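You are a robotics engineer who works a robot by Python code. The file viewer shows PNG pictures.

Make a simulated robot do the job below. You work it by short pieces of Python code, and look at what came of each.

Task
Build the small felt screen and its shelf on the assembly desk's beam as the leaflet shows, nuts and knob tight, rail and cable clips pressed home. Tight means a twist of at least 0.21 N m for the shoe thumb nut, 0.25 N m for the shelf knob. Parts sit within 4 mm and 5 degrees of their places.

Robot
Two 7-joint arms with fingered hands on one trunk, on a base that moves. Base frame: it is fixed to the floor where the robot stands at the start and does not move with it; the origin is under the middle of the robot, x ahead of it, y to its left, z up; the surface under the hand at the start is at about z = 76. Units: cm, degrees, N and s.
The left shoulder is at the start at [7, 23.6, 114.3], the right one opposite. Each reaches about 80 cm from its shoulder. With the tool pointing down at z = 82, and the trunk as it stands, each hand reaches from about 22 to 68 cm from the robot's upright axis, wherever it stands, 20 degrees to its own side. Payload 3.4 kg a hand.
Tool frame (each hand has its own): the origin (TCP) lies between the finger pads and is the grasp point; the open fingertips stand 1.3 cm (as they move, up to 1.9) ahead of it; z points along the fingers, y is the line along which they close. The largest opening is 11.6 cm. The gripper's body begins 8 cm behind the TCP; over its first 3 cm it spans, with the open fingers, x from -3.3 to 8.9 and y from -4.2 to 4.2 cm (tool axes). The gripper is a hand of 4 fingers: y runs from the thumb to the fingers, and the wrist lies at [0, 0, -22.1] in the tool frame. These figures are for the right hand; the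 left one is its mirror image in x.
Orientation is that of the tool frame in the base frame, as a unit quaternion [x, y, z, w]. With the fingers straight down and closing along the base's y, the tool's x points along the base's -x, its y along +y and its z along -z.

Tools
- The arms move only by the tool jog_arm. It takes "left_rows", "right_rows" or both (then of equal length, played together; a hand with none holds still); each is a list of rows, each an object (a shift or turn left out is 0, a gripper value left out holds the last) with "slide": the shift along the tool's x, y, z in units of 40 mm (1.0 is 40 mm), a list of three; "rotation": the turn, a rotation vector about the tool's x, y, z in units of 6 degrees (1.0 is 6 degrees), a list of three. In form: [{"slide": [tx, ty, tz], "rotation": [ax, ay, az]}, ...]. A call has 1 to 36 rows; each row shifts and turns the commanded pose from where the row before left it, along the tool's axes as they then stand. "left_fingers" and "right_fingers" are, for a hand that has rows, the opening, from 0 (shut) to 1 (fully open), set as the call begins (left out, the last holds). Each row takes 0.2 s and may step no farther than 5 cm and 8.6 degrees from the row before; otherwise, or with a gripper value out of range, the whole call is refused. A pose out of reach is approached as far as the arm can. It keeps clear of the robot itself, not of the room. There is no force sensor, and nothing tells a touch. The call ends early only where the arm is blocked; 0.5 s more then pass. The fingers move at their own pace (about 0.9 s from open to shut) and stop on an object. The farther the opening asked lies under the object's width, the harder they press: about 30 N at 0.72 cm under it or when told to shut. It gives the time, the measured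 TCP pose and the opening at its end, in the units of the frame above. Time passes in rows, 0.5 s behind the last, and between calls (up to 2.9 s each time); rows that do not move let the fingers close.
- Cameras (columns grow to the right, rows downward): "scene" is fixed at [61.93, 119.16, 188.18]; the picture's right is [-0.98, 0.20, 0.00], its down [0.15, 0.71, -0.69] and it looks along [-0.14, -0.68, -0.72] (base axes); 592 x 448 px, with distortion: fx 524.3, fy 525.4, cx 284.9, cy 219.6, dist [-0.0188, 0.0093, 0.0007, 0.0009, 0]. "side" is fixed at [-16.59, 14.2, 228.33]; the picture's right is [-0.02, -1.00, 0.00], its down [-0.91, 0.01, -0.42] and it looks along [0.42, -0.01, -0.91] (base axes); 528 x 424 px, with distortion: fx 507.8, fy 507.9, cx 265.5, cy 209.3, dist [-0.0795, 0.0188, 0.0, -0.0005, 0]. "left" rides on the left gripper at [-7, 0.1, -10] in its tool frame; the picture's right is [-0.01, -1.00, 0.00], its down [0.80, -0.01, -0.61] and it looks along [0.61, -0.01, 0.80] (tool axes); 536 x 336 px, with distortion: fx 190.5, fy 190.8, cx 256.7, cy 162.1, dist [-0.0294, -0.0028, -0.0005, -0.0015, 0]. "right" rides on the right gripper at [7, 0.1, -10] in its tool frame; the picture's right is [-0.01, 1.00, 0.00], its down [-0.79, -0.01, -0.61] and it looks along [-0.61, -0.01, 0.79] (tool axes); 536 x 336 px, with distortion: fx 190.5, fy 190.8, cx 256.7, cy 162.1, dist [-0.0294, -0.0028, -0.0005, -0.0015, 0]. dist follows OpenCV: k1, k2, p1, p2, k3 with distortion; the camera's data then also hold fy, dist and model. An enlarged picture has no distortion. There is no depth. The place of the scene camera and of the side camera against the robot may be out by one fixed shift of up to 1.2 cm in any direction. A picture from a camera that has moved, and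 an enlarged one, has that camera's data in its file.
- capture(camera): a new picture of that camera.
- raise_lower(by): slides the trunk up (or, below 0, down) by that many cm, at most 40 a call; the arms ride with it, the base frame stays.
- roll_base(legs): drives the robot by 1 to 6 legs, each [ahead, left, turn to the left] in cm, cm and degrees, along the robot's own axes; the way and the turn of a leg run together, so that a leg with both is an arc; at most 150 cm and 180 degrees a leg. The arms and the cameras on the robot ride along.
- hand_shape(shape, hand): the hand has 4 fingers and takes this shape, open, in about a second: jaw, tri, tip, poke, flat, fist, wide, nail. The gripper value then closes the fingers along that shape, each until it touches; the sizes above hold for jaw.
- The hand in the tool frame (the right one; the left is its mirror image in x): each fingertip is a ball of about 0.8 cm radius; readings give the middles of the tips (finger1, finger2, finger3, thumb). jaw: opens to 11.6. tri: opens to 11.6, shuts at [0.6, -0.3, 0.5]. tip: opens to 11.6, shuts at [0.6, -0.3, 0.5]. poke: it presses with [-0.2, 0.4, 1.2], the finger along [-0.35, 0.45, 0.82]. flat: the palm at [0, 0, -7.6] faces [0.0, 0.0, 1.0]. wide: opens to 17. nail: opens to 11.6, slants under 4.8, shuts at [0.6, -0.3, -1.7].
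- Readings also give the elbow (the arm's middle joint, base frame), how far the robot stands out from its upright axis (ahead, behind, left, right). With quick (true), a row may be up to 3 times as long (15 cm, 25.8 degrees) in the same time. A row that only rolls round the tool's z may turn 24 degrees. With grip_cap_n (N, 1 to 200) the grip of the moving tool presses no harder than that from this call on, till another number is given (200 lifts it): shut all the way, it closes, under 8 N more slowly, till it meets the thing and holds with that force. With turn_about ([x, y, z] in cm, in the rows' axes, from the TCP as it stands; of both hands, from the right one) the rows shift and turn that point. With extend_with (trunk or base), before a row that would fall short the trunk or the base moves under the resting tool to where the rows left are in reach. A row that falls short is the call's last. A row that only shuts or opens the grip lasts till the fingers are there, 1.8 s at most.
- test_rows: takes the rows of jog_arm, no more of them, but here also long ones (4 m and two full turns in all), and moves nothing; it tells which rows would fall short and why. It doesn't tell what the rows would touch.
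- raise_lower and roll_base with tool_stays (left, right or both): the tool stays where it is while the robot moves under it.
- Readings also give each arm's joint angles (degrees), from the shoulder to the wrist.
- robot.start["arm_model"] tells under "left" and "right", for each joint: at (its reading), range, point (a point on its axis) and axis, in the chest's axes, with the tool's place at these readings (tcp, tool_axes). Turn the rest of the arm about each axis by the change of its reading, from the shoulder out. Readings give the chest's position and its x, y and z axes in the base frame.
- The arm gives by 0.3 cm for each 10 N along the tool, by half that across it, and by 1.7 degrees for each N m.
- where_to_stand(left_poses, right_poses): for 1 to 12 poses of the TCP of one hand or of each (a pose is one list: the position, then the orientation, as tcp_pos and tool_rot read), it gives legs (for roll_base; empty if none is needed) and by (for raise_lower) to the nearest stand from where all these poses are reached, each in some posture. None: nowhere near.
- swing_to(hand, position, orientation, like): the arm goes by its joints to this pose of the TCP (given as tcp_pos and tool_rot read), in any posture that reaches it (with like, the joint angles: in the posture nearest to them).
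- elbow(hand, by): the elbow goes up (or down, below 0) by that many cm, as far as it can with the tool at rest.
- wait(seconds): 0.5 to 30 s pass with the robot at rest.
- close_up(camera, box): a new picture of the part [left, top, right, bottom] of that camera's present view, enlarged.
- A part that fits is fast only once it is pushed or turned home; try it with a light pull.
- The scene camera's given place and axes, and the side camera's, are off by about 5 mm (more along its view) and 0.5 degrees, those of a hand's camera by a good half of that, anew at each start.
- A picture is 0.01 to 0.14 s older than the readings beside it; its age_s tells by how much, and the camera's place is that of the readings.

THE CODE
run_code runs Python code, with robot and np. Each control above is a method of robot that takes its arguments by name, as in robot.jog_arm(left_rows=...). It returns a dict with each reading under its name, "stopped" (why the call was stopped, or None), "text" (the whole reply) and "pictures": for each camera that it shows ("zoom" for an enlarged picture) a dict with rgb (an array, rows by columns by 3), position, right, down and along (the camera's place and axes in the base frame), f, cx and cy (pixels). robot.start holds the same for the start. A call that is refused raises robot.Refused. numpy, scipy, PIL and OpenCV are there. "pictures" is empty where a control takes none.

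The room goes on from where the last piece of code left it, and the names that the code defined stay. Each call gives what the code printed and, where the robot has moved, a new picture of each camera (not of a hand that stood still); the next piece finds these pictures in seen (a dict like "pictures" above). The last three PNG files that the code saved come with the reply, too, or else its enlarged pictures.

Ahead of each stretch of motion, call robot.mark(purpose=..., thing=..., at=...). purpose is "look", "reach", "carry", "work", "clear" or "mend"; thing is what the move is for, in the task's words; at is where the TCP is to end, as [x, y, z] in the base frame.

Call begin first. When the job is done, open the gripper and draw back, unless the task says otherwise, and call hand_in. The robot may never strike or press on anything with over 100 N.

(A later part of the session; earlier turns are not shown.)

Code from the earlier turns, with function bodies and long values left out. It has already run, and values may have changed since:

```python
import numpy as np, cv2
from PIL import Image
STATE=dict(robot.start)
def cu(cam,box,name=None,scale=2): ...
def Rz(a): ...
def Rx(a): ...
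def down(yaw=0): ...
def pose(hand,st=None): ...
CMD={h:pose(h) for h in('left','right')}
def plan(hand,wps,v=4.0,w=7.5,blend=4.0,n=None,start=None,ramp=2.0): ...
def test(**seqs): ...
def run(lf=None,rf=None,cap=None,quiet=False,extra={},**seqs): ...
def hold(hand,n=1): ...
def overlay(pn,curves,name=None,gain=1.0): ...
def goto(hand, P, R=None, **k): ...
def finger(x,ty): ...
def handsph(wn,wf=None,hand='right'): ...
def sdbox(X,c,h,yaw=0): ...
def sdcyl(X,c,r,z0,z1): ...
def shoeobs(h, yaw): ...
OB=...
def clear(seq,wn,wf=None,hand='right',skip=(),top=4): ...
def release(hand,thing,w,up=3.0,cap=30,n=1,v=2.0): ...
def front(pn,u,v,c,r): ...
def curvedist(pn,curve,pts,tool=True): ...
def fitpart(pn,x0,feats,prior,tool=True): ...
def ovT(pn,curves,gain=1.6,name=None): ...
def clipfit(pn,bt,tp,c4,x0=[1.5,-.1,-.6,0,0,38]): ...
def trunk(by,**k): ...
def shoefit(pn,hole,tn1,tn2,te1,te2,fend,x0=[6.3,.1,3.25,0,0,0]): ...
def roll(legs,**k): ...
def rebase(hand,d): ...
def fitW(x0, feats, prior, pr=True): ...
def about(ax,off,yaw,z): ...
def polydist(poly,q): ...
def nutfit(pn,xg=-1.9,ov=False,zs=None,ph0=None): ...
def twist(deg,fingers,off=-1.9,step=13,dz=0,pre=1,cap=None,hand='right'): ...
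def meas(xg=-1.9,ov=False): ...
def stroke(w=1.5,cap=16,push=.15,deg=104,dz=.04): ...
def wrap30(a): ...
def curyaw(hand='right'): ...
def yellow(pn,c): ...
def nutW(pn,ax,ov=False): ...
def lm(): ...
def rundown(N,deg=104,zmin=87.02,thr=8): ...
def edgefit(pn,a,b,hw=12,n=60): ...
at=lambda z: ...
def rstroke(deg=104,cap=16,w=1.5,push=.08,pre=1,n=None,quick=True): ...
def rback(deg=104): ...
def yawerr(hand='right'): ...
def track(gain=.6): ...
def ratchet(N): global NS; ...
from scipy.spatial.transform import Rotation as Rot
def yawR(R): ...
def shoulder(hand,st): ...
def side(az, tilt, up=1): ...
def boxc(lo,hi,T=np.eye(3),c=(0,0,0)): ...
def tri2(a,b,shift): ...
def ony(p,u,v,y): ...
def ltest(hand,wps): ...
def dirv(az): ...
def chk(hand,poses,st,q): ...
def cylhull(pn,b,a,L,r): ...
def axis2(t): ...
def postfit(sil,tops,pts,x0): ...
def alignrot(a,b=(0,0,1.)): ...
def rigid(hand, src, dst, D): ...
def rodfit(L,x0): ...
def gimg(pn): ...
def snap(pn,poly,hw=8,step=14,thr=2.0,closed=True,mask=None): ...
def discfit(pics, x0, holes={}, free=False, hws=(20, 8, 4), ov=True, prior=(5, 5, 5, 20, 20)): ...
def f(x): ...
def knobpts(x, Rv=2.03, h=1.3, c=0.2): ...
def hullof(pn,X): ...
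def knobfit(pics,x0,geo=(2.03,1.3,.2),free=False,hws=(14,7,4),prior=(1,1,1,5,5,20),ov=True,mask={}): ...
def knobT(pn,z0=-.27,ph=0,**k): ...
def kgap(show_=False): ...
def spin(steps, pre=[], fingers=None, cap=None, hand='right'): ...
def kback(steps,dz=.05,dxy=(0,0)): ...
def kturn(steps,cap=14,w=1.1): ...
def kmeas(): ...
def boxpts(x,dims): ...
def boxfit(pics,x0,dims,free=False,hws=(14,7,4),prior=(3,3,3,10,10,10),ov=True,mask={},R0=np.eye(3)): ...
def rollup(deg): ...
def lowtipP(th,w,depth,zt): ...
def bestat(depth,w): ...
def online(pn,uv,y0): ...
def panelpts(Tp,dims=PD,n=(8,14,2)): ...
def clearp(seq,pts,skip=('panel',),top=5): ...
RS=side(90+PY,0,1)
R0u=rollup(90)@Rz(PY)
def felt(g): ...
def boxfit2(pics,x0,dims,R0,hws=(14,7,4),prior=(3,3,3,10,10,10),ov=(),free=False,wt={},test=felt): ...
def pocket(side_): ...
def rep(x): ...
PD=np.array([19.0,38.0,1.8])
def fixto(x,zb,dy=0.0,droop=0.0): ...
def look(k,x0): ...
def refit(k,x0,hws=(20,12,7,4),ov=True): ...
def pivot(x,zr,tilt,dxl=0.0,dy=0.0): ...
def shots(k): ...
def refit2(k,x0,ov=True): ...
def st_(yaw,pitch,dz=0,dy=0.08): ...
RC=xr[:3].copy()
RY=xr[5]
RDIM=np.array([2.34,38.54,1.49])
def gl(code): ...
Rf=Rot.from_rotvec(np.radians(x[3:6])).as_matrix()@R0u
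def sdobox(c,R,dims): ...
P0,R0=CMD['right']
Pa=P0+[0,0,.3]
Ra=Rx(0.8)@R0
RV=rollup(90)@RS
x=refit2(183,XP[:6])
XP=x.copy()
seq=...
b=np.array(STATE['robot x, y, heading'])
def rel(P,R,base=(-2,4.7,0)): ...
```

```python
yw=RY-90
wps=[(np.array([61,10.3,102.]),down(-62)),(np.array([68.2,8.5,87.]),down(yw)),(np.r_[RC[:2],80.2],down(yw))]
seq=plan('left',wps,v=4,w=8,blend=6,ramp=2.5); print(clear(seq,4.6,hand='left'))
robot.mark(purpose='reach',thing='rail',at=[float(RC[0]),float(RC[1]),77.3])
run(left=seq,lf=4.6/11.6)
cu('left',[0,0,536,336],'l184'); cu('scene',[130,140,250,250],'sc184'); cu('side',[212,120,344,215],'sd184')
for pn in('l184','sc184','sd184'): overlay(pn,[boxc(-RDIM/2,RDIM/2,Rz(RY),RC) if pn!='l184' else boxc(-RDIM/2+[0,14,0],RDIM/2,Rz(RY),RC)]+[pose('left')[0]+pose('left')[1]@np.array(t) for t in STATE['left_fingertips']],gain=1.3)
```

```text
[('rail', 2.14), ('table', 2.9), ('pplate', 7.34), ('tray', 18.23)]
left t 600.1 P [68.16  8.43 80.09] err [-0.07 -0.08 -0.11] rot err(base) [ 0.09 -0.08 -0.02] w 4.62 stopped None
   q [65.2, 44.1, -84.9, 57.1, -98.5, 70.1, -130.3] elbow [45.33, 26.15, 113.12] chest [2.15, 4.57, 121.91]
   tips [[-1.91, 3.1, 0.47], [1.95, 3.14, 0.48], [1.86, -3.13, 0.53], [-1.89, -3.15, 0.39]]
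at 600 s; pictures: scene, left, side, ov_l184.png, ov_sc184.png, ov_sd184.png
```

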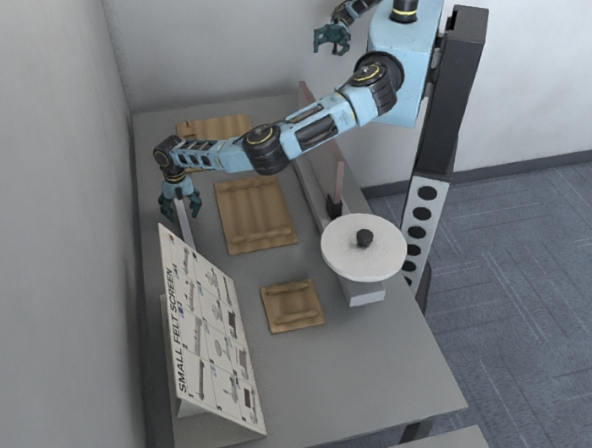

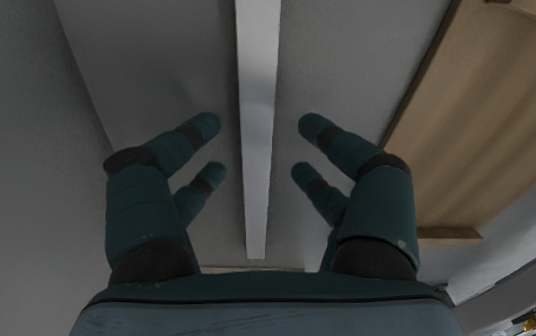

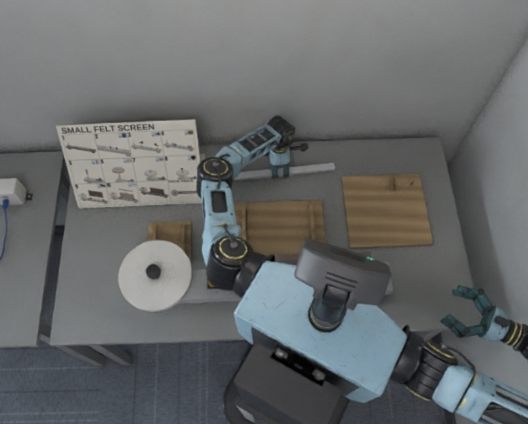

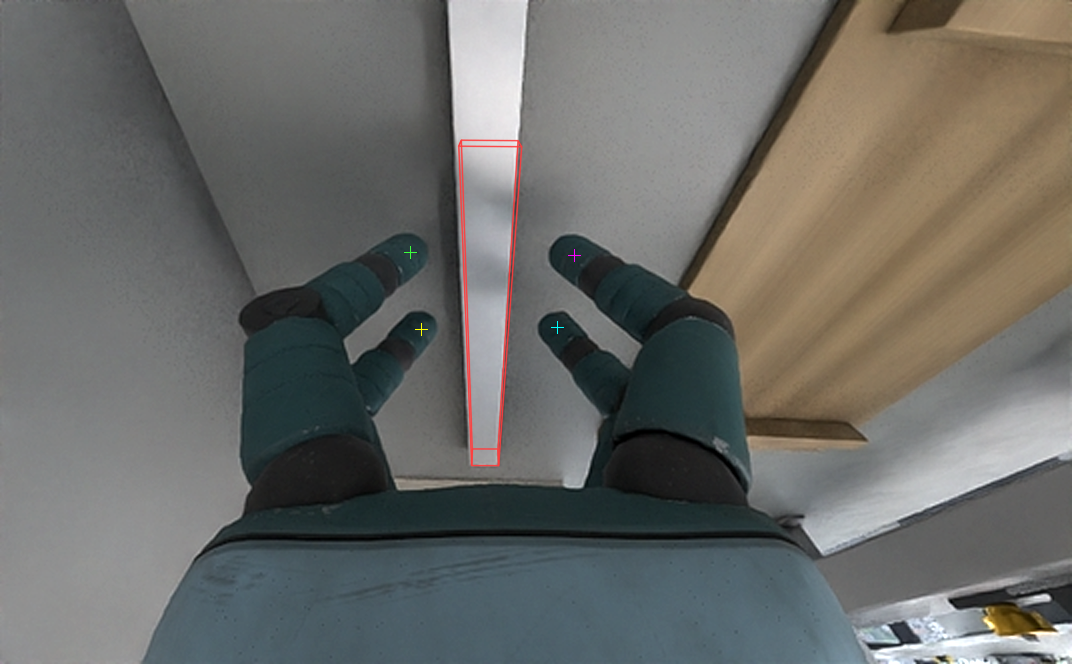

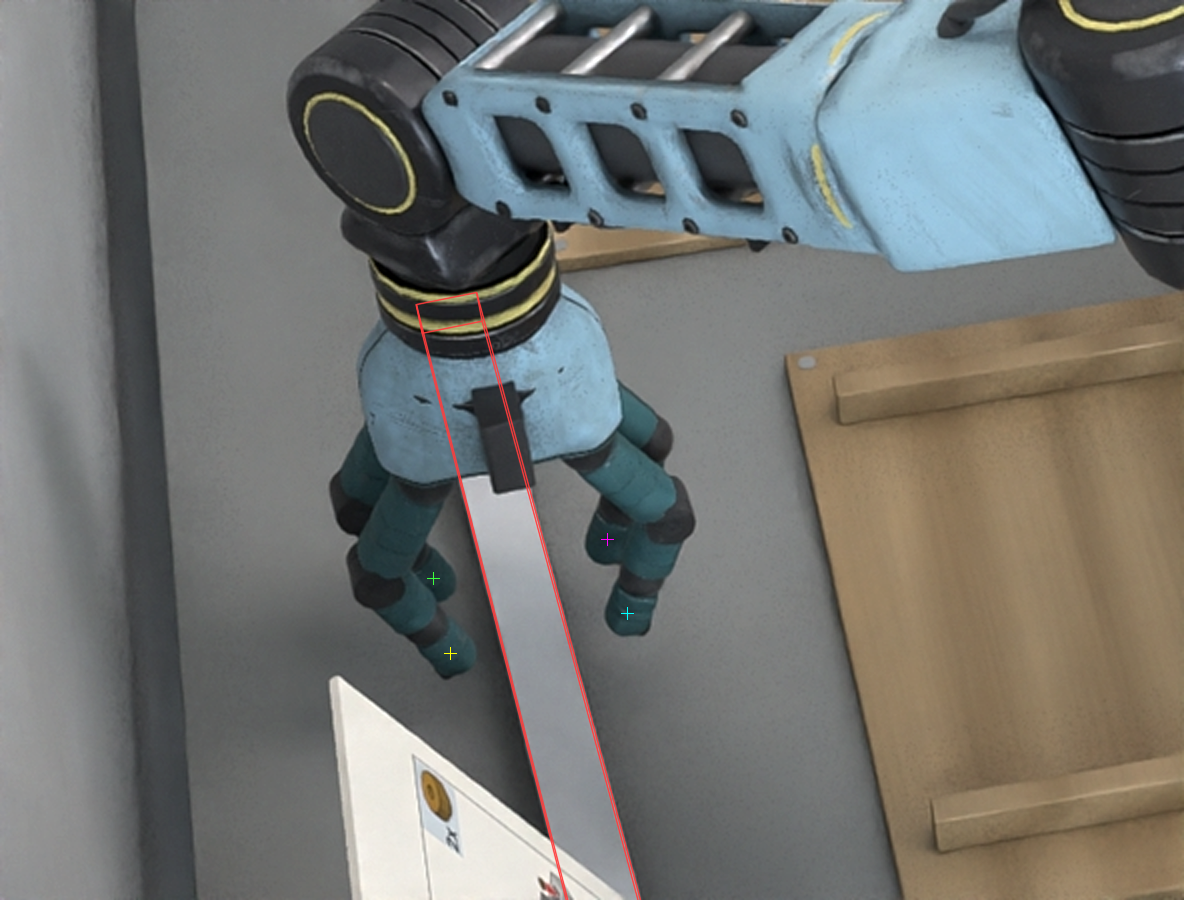

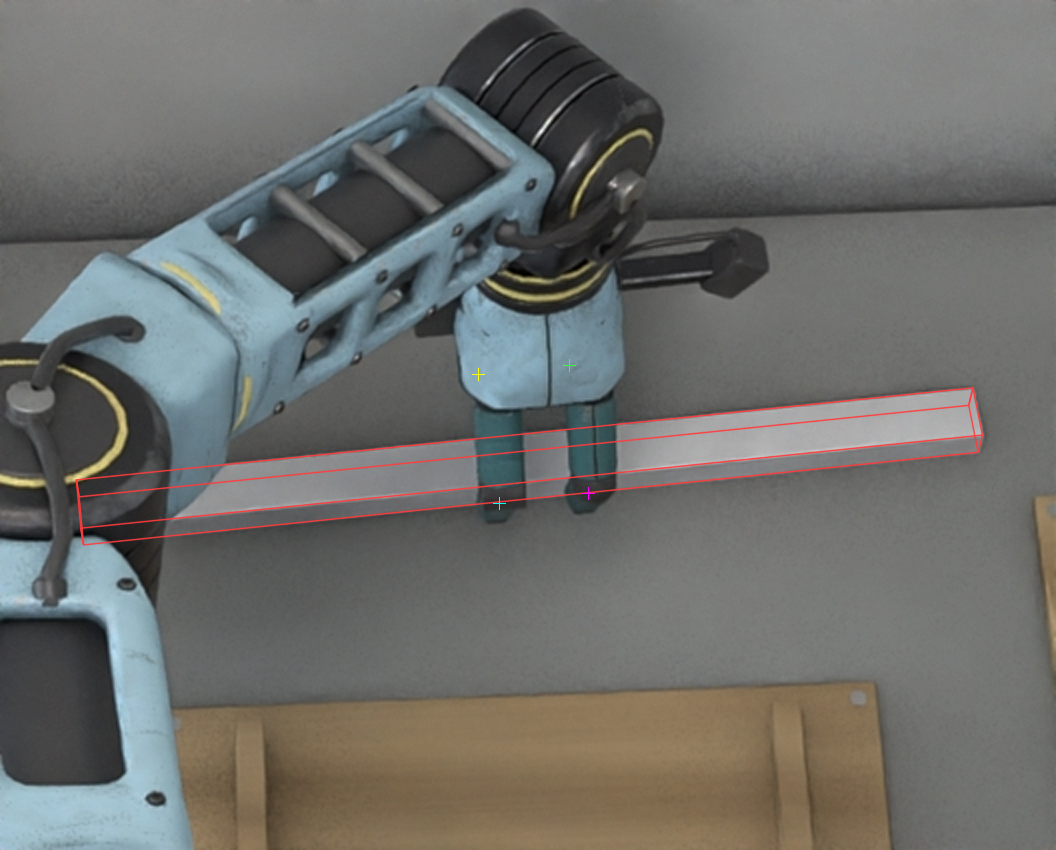

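```python
P0,R0=CMD['left']; Pg=np.r_[P0[:2]+[0.12,0.06],77.45]
robot.mark(purpose='reach',thing='rail',at=[float(v) for v in Pg])
run(left=plan('left',[(Pg,R0)],v=1.4))
run(left=hold('left',3),lf=0,cap=200)
cu('left',[0,0,536,336],'l185'); cu('scene',[150,180,220,233],'sc185')
```

```text
left t 601.3 P [68.39  8.64 77.4 ] err [ 0.04  0.07 -0.05] rot err(base) [ 0.08  0.09 -0.02] w 4.62 stopped None
   q [62.9, 40.3, -84.9, 50.2, -98.0, 67.1, -133.5] elbow [45.31, 24.9, 111.71] chest [2.15, 4.56, 121.91]
   tips [[-1.91, 3.1, 0.47], [1.95, 3.14, 0.48], [1.86, -3.13, 0.53], [-1.89, -3.15, 0.39]]
left t 603.2 P [68.41  8.66 77.36] err [ 0.06  0.09 -0.09] rot err(base) [ 0.16  0.01 -0.02] w 2.18 stopped None
   q [62.9, 40.3, -85.0, 50.2, -98.2, 67.1, -133.3] elbow [45.31, 24.9, 111.71] chest [2.16, 4.56, 121.91]
   tips [[-1.85, 1.65, 0.35], [1.93, 1.65, 0.41], [1.86, -1.72, 0.39], [-1.91, -1.64, 0.27]]
at 603 s; pictures: scene, left, side, l185.png, sc185.png
```

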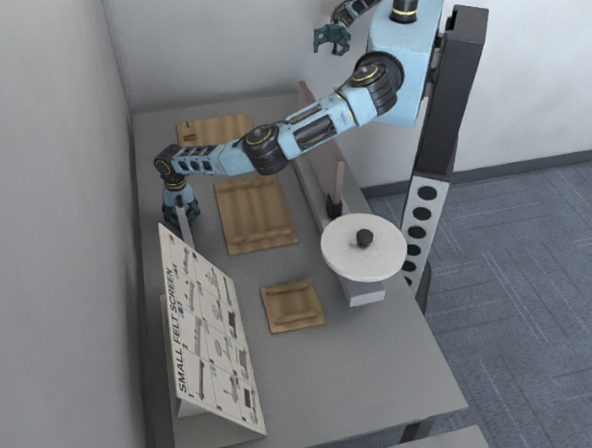

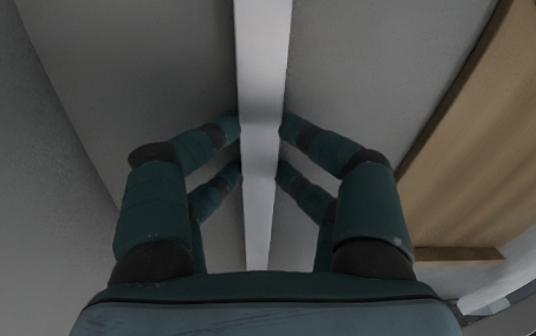

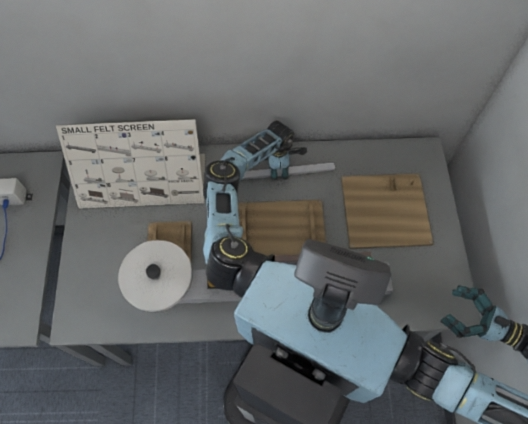

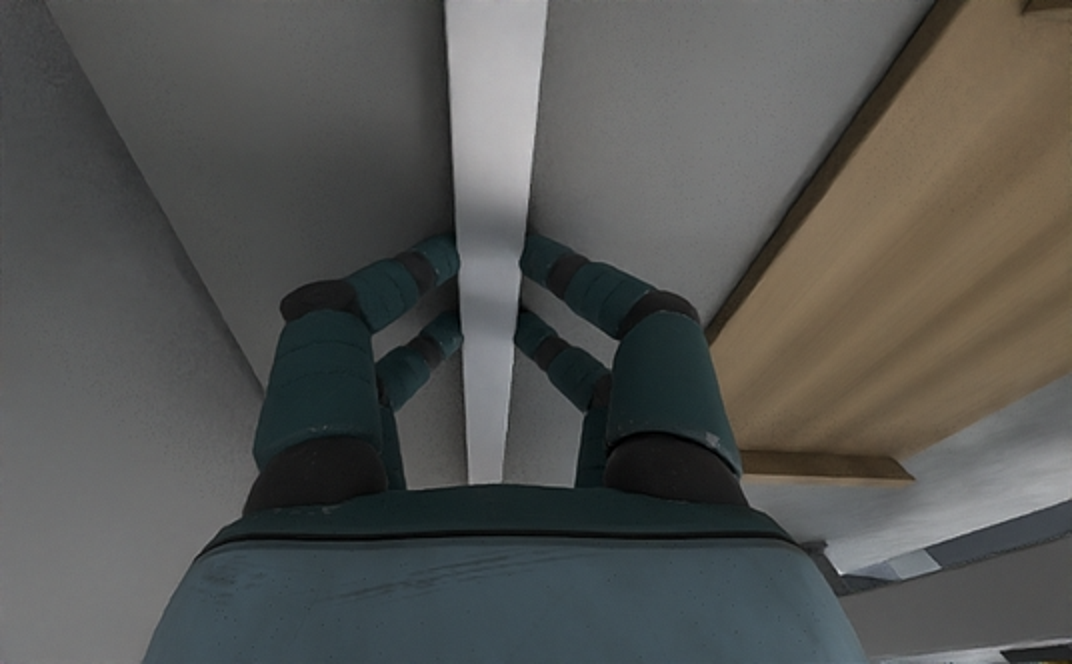

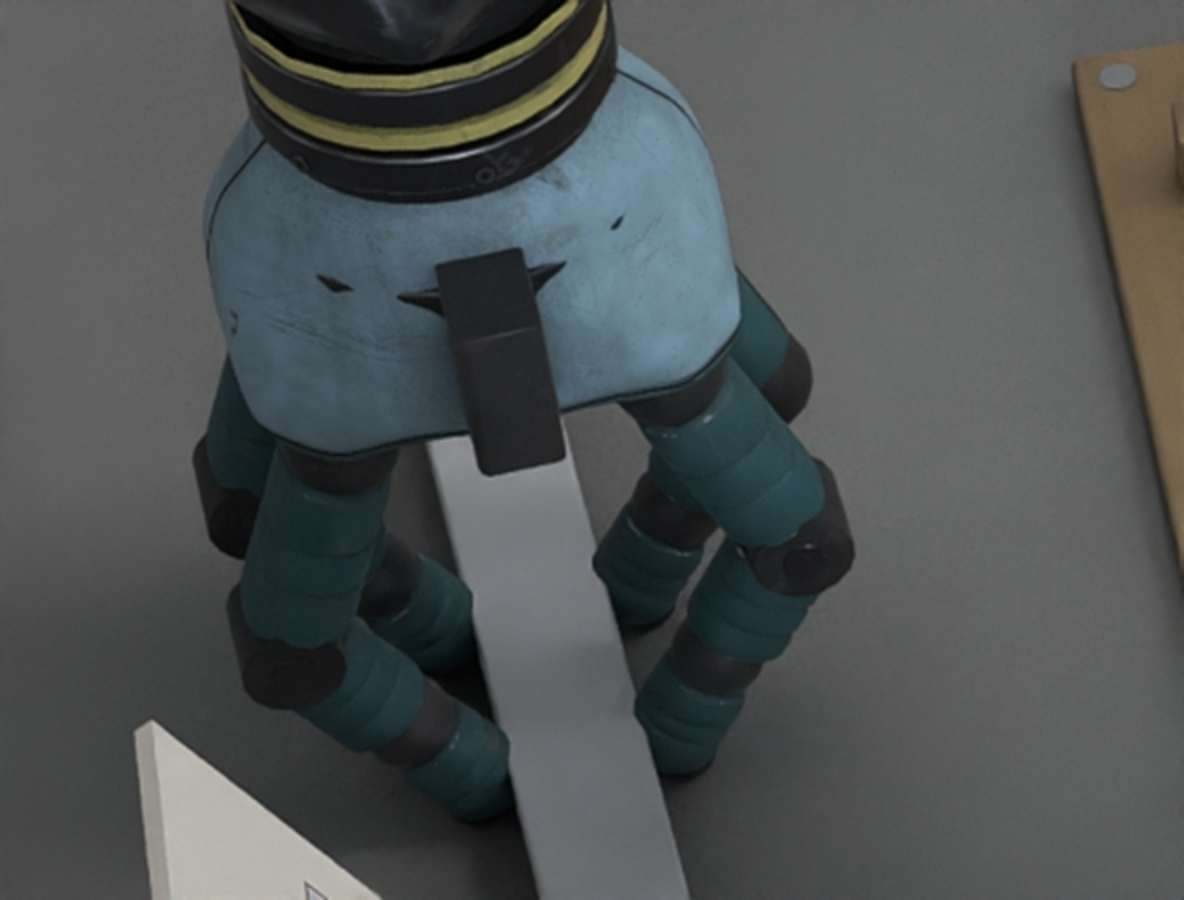

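```python
Pm,Rm=pose('left'); TR=(Rm.T@(RC-Pm),Rm.T@Rz(RY)); print(TR)
railpts=panelpts(TR,RDIM,n=(2,20,2))
P0,R0=CMD['left']; yp=1.33-90
Pe,Re=rel([27.5,5.3,109.3],down(yp))
wps=[(P0+[-0.5,-0.2,6],R0),(np.array([58,4,103.]),down(-94)),(np.array([44,-3,110.]),down(-108)),(Pe,Re)]
seq=plan('left',wps,v=3.6,w=6,blend=6,ramp=3); print(len(seq),clearp(seq[2:],railpts,skip=('rail',)),clear(seq[2:],2.3,hand='left',skip=('rail',)))
r=test(left=seq)
robot.mark(purpose='carry',thing='rail',at=[27.5,5.3,108.0])
run(left=seq)
cu('left',[0,0,536,336],'l186'); cu('scene',[230,50,370,156],'sc186'); cu('right',[0,0,536,336],'r186');
```

```text
(array([-0.13, -0.2 ,  0.62]), array([[ 0.,  1.,  0.],
       [ 1., -0.,  0.],
       [ 0.,  0., -1.]]))
21 [('panel', 3.22), ('tray', 5.09), ('table', 5.2), ('pplate', 8.93), ('sh2', 17.59)] [('panel', 3.29), ('table', 5.32), ('pplate', 9.05), ('sh2', 17.65)]
every row is in reach
left fingertips at the last pose, as now bent (base frame): [[28.5, -12.0, 108.9], [30.3, -8.6, 108.9], [27.4, -7.0, 108.9], [25.6, -10.4, 109.0]]
left t 607.9 P [ 27.96  -9.6  109.2 ] err [-0.04  0.12 -0.1 ] rot err(base) [ 0.16 -0.04  0.11] w 2.21 stopped None
   q [98.4, 20.7, -77.9, 121.3, -75.3, 98.6, -75.8] elbow [46.1, 14.6, 126.03] chest [2.07, 4.44, 121.76]
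   tips [[-1.85, 1.65, 0.35], [1.93, 1.65, 0.41], [1.86, -1.72, 0.39], [-1.91, -1.64, 0.27]]
at 608 s; pictures: scene, left, side, l186.png, sc186.png, r186.png
```

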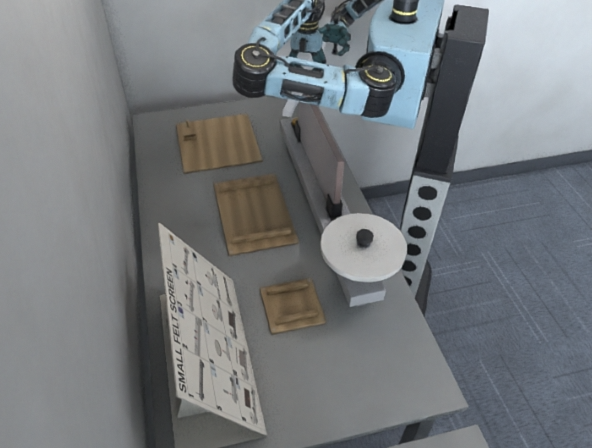

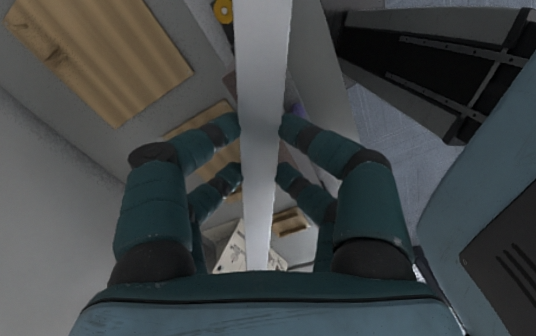

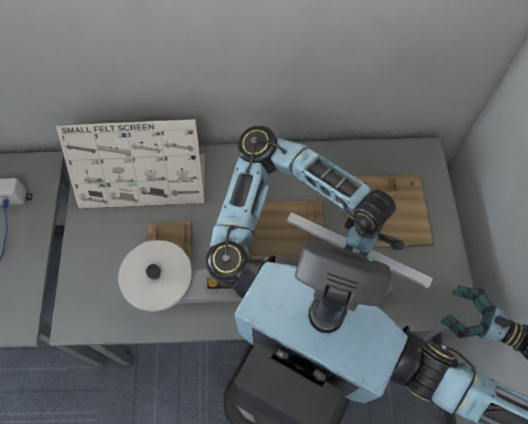

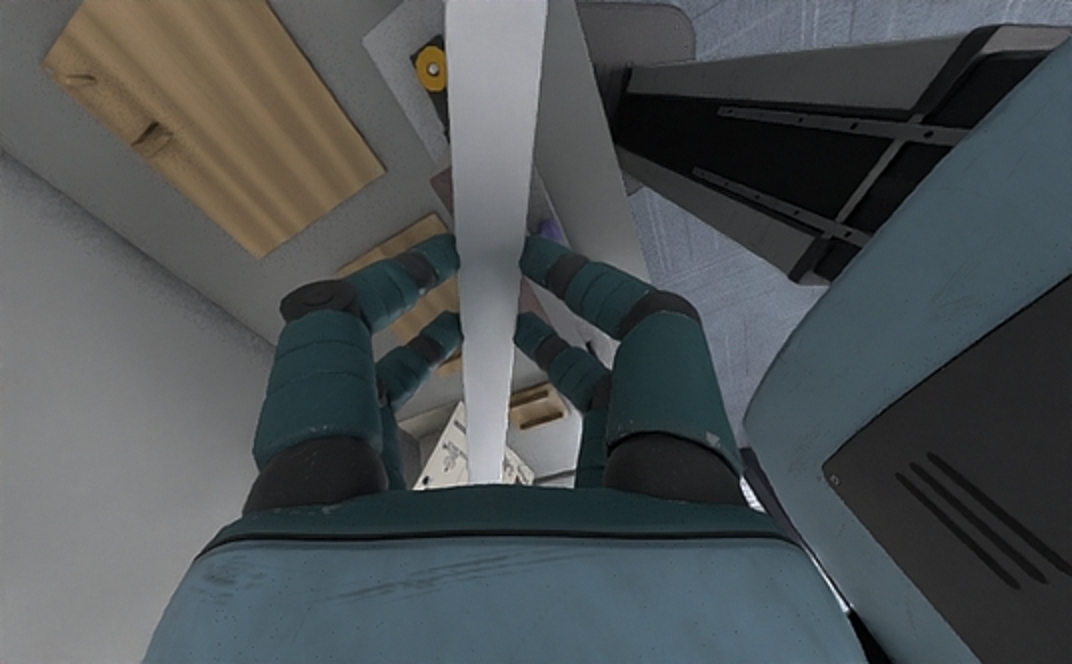

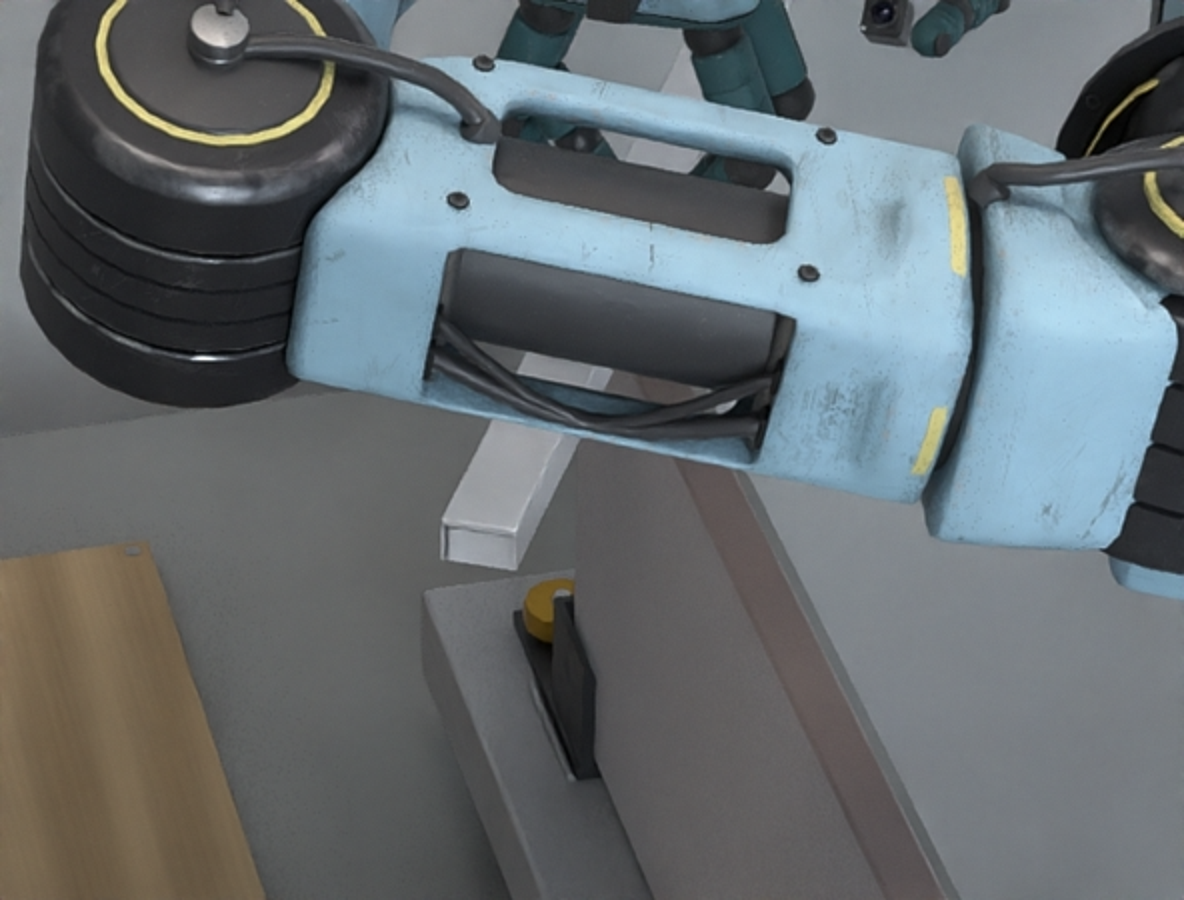

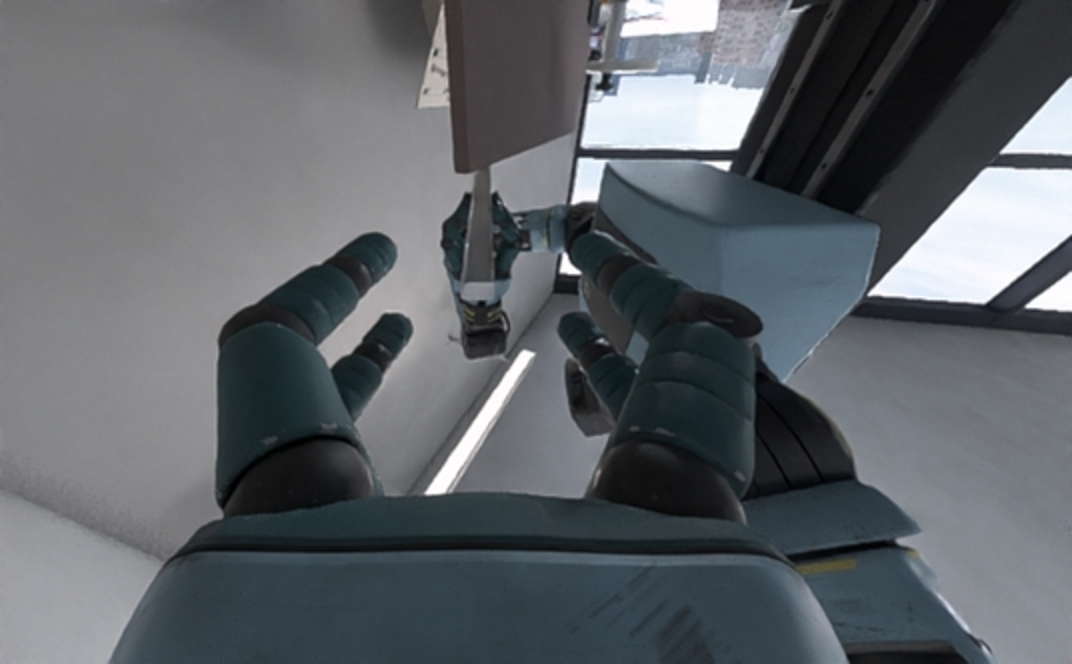

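```python
cu('right',[205,100,300,160],'r186b')
c=np.array(STATE['chest position'][:2]); hd=STATE['robot x, y, heading'][2]
d=Rz(-(hd+(0-hd)/2))@np.r_[np.array([-2,4.9])-c,0]; print(d,hd)
robot.mark(purpose='carry',thing='rail',at=[27.5,5.3,109.3])
roll([[float(d[0])*1.01,float(d[1])*1.01,float(-hd)]])
for h in CMD: CMD[h]=pose(h)
def rshots(k):
    cu('right',[195,85,315,160],f'r{k}'); cu('scene',[300,115,399,190],f'sc{k}'); cu('side',[205,225,385,315],f'sd{k}')
rshots(187)
```

```text
[-4.05 -0.61  0.  ] -30.0
base [  2.08   5.04 -30.  ] -> [-1.76  4.91 -0.1 ] None
left t 609.9 P [ 27.58   5.83 109.32] err [-0.49  0.8   0.02] rot err(base) [0.08 0.08 0.07] w 2.15 stopped None
   q [98.3, 20.7, -77.9, 121.2, -75.3, 98.6, -75.9] elbow [31.12, 35.73, 126.28] chest [-1.74, 4.94, 121.76]
   tips [[-1.85, 1.65, 0.35], [1.93, 1.65, 0.41], [1.86, -1.72, 0.39], [-1.91, -1.64, 0.27]]
right t 609.9 P [ 27.64 -21.91 103.82] err [-0.35  0.62  0.03] rot err(base) [-0.05  0.03  0.13] w 6.52 stopped None
   q [30.4, 99.0, -70.5, 107.8, 2.2, 81.9, -40.7] elbow [5.09, -46.15, 123.62] chest [-1.74, 4.94, 121.76]
   tips [[1.87, 4.05, 0.49], [-1.88, 3.97, 0.38], [-1.9, -3.98, 0.39], [1.87, -4.08, 0.44]]
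at 610 s; pictures: scene, right, left, side, r187.png, sc187.png, sd187.png
```

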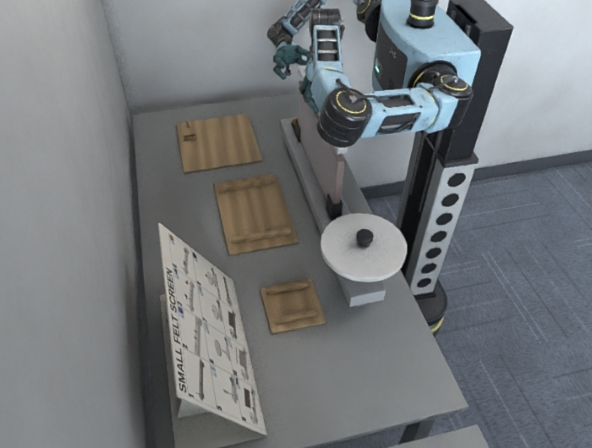

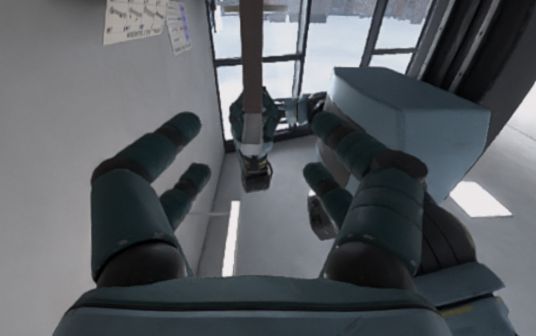

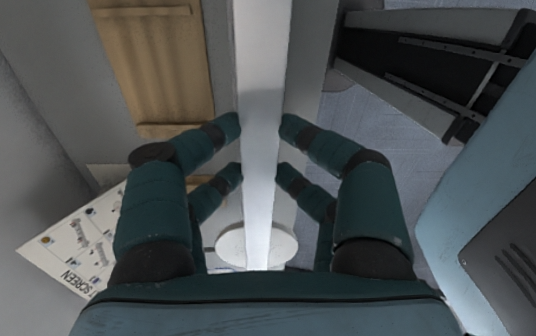

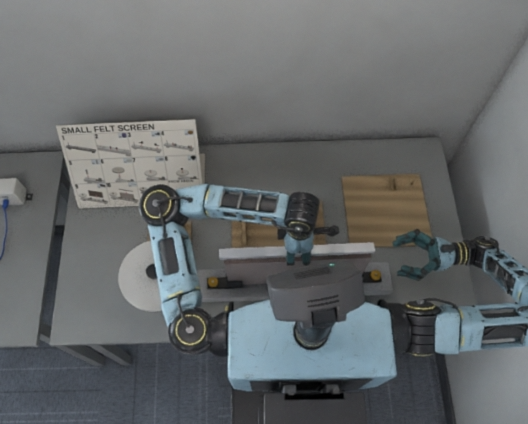

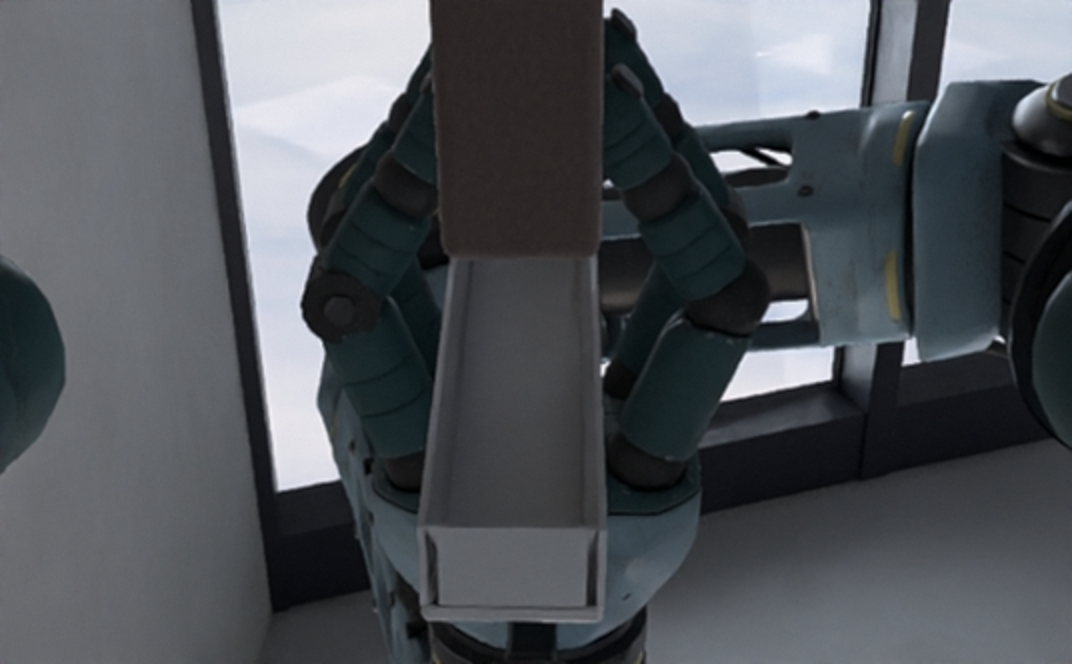

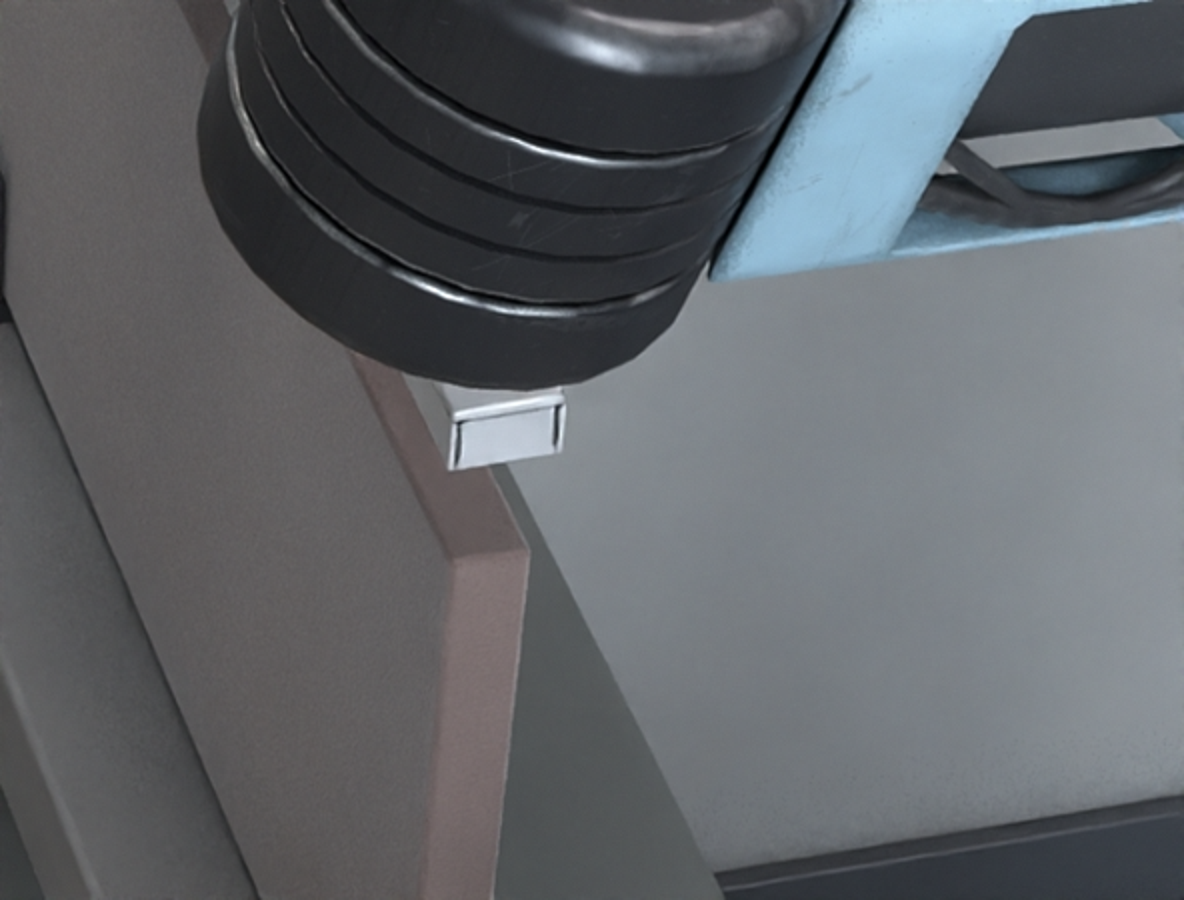

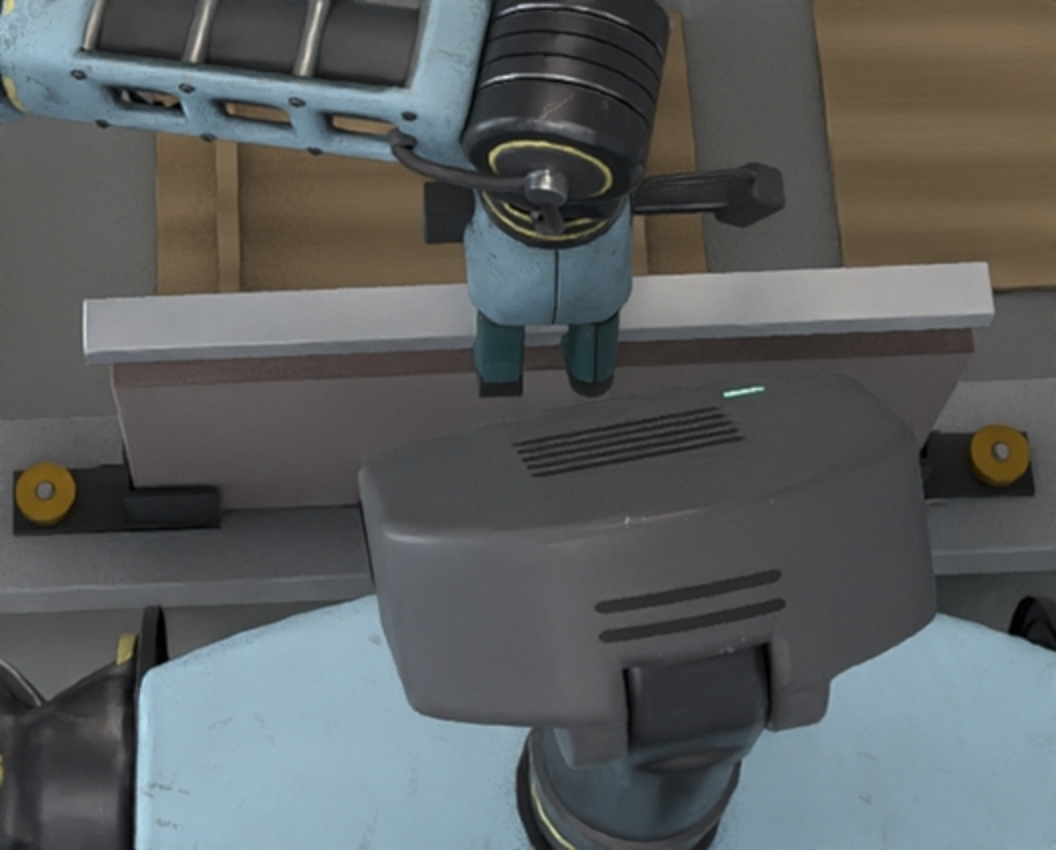

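```python
def rshots(k):
    cu('right',[205,75,305,150],f'r{k}'); cu('scene',[300,115,399,190],f'sc{k}'); cu('side',[205,225,293,296],f'sdL{k}'); cu('side',[310,222,398,293],f'sdR{k}')
rshots(187)
RP=Rot.from_rotvec(np.radians(XP[3:6])).as_matrix()@R0u
# frame of the panel's top edge: origin at top middle, x across, y along, z up
FR=np.column_stack([-RP[:,2],RP[:,1],RP[:,0]]); FO=XP[:3]+RP[:,0]*9.5; print(FO,np.degrees(Rot.from_matrix(FR).as_rotvec()))
hw_,hl_,hh_=RDIM/2; pw,pl=.9,19.0
def E(a,b,t0=.12,t1=.88): a=np.array(a,float);b=np.array(b,float); return (a+(b-a)*t0,a+(b-a)*t1)
def redges(h=RDIM[2]):
    W,L=hw_,hl_
    return {'r':[E((-W,-L,h),(W,-L,h)),E((-W,-L,0),(-W,-L,h),.2,.8),E((W,-L,0),(W,-L,h),.2,.8),E((-W,-L,0),(W,-L,0))],
     'sc':[E((-W,L,0),(W,L,0)),E((-W,L,0),(-W,L,h),.2,.8),E((W,L,0),(W,L-2,0),.1,1),E((-W,L,h),(-W,L-1,h),.1,1)],
     'sdL':[E((W,L,h),(W,L-8,h),.05,1),E((-W,L,0),(-W,L-8,0),.05,1),E((-W,L,h),(W,L,h))],
     'sdR':[E((W,-L,h),(W,-L+8,h),.05,1),E((-W,-L,0),(-W,-L+8,0),.05,1),E((-W,-L,h),(W,-L,h))]}
PE={'r':[E((-pw,-pl,0),(pw,-pl,0),.2,.8),E((-pw,-pl,-.3),(-pw,-pl,-2.5),0,1),E((pw,-pl,-.3),(pw,-pl,-2.5),0,1)],
    'sc':[E((-pw,pl,-1.6),(-pw,pl,-8),0,1),E((pw,pl,-1.6),(pw,pl,-8),0,1)],
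    'sdL':[E((-pw,pl,-1.8),(-pw,pl,-9),0,1)],'sdR':[E((-pw,-pl,-1.8),(-pw,-pl,-9),0,1)]}
def rpose(y): return Rot.from_rotvec(np.radians(y[3:6])).as_matrix(),y[:3]
def rov(k,y,pe=None,gain=1.7,pics=('r','sc','sdL')):
    Rr,t=rpose(y)
    for c in pics:
        overlay(f'{c}{k}',[boxc([-hw_,-hl_,0],[hw_,hl_,RDIM[2]],FR@Rr,FO+FR@t),boxc([-pw,-pl,-10],[pw,pl,0],FR,FO)],gain=gain)
Pm,Rm=pose('left'); cR=Pm+Rm@TR[0]; Rr=FR.T@Rm@TR[1]; y0=np.r_[FR.T@(cR-FO)-[0,0,hh_],np.degrees(Rot.from_matrix(Rr).as_rotvec())]; print(y0)
rov(187,y0)
```

```text
[ 27.46   5.22 104.7 ] [-0.03  0.12  1.31]
[-0.07  0.47  3.25 -0.06 -0.03  0.  ]
at 610 s; pictures: ov_r187.png, ov_sc187.png, ov_sdL187.png
```

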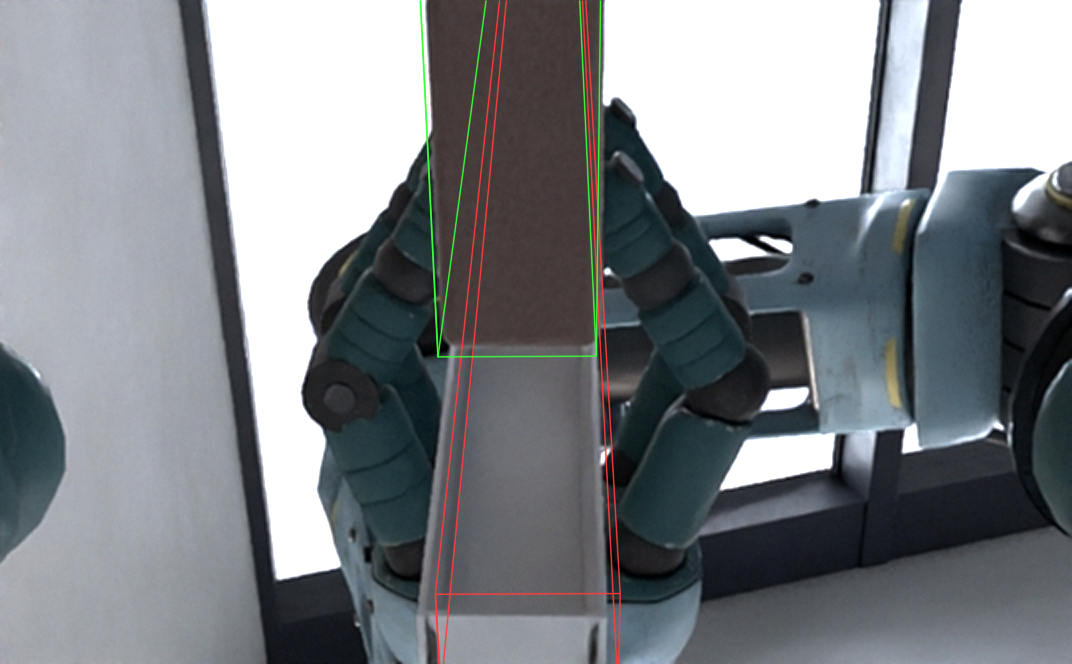

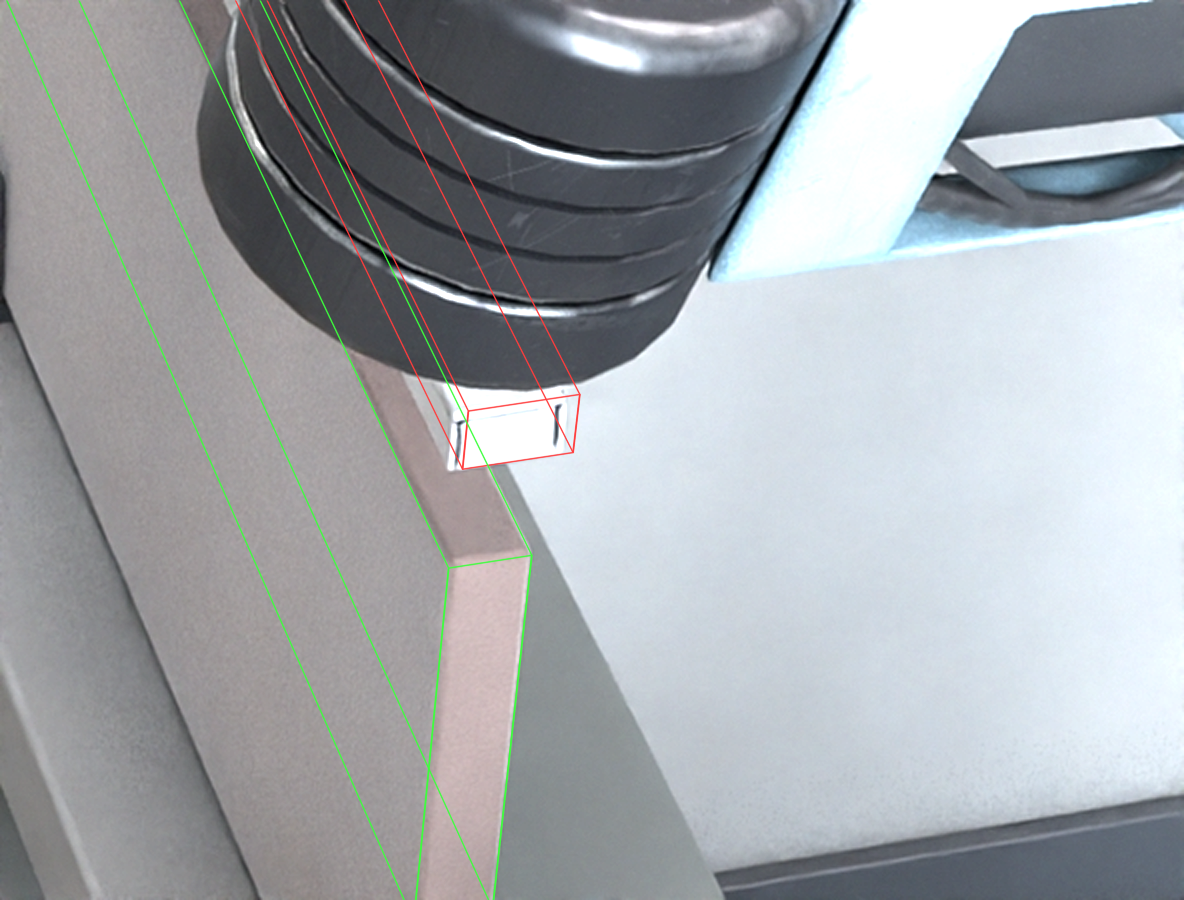

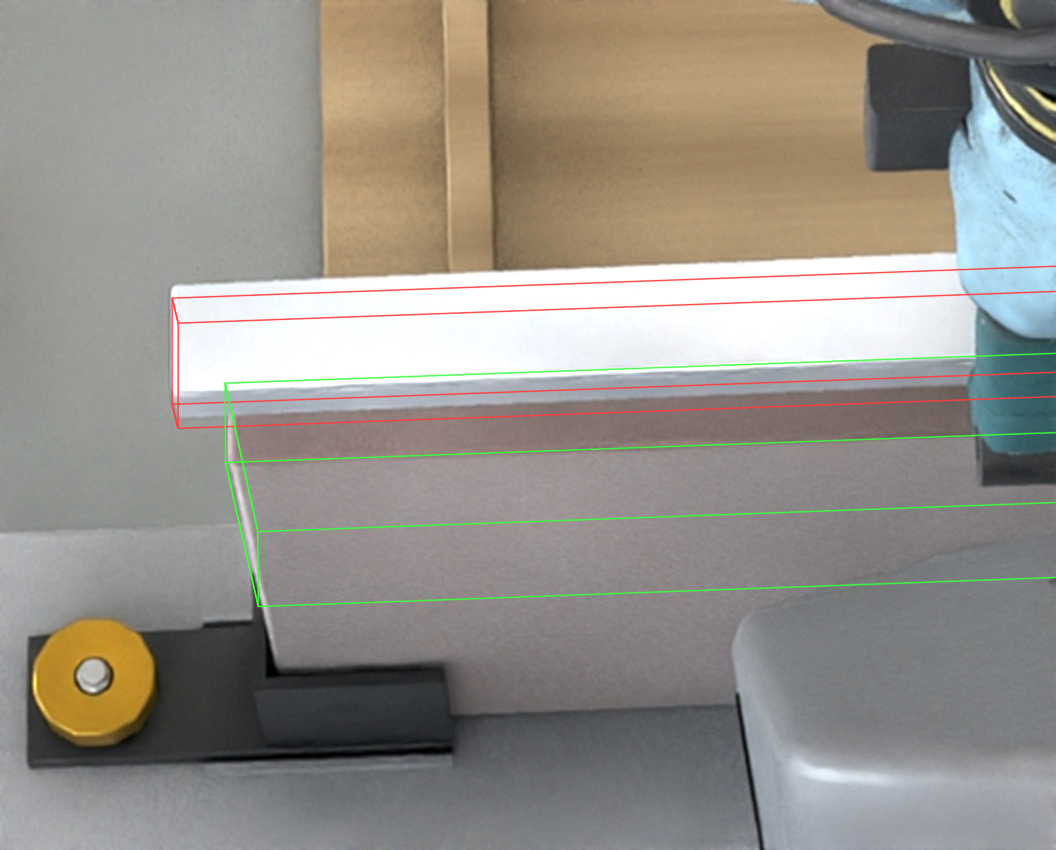

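```python
P0,R0=CMD['left']; P1=P0+FR@[-0.22,-0.52,-2.8]
robot.mark(purpose='carry',thing='rail',at=[float(v) for v in P1])
run(left=plan('left',[(P1,R0)],v=.9))
def rshots(k):
    cu('right',[205,85,305,148],f'r{k}'); cu('scene',[300,115,399,190],f'sc{k}'); cu('side',[205,225,293,296],f'sdL{k}'); cu('side',[310,222,398,293],f'sdR{k}')
rshots(188)
def montage(k,name='mont',gain=(1.8,1.15,1.2,1.2),boxes=None):
    boxes=boxes or {'r':(330,100,730,560),'sc':(380,400,620,680),'sdL':(130,290,370,570),'sdR':(620,260,860,540)}
    ims=[]
    for (c,bx),g in zip(boxes.items(),gain):
        im=Image.open(f'{c}{k}.png').crop(bx); s=640/im.height; im=im.resize((int(im.width*s),640),Image.BICUBIC); ims.append(np.clip(np.array(im)*g,0,255).astype(np.uint8))
    w=max(i.shape[1] for i in ims); ims=[np.pad(i,((0,0),(0,w-i.shape[1]),(0,0))) for i in ims]
    Image.fromarray(np.vstack([np.hstack(ims[:2]),np.hstack(ims[2:])])).save(name+'.png')
montage(188)
```

```text
left t 612.5 P [ 27.34   5.44 106.49] err [-0.03  0.14 -0.03] rot err(base) [0. 0. 0.] w 2.15 stopped None
   q [95.8, 20.2, -81.2, 122.7, -79.4, 96.1, -74.8] elbow [31.41, 35.36, 125.04] chest [-1.81, 4.99, 121.68]
   tips [[-1.85, 1.65, 0.35], [1.93, 1.65, 0.41], [1.86, -1.72, 0.39], [-1.91, -1.64, 0.27]]
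at 613 s; pictures: scene, right, left, side, sdL188.png, sdR188.png, mont.png
```

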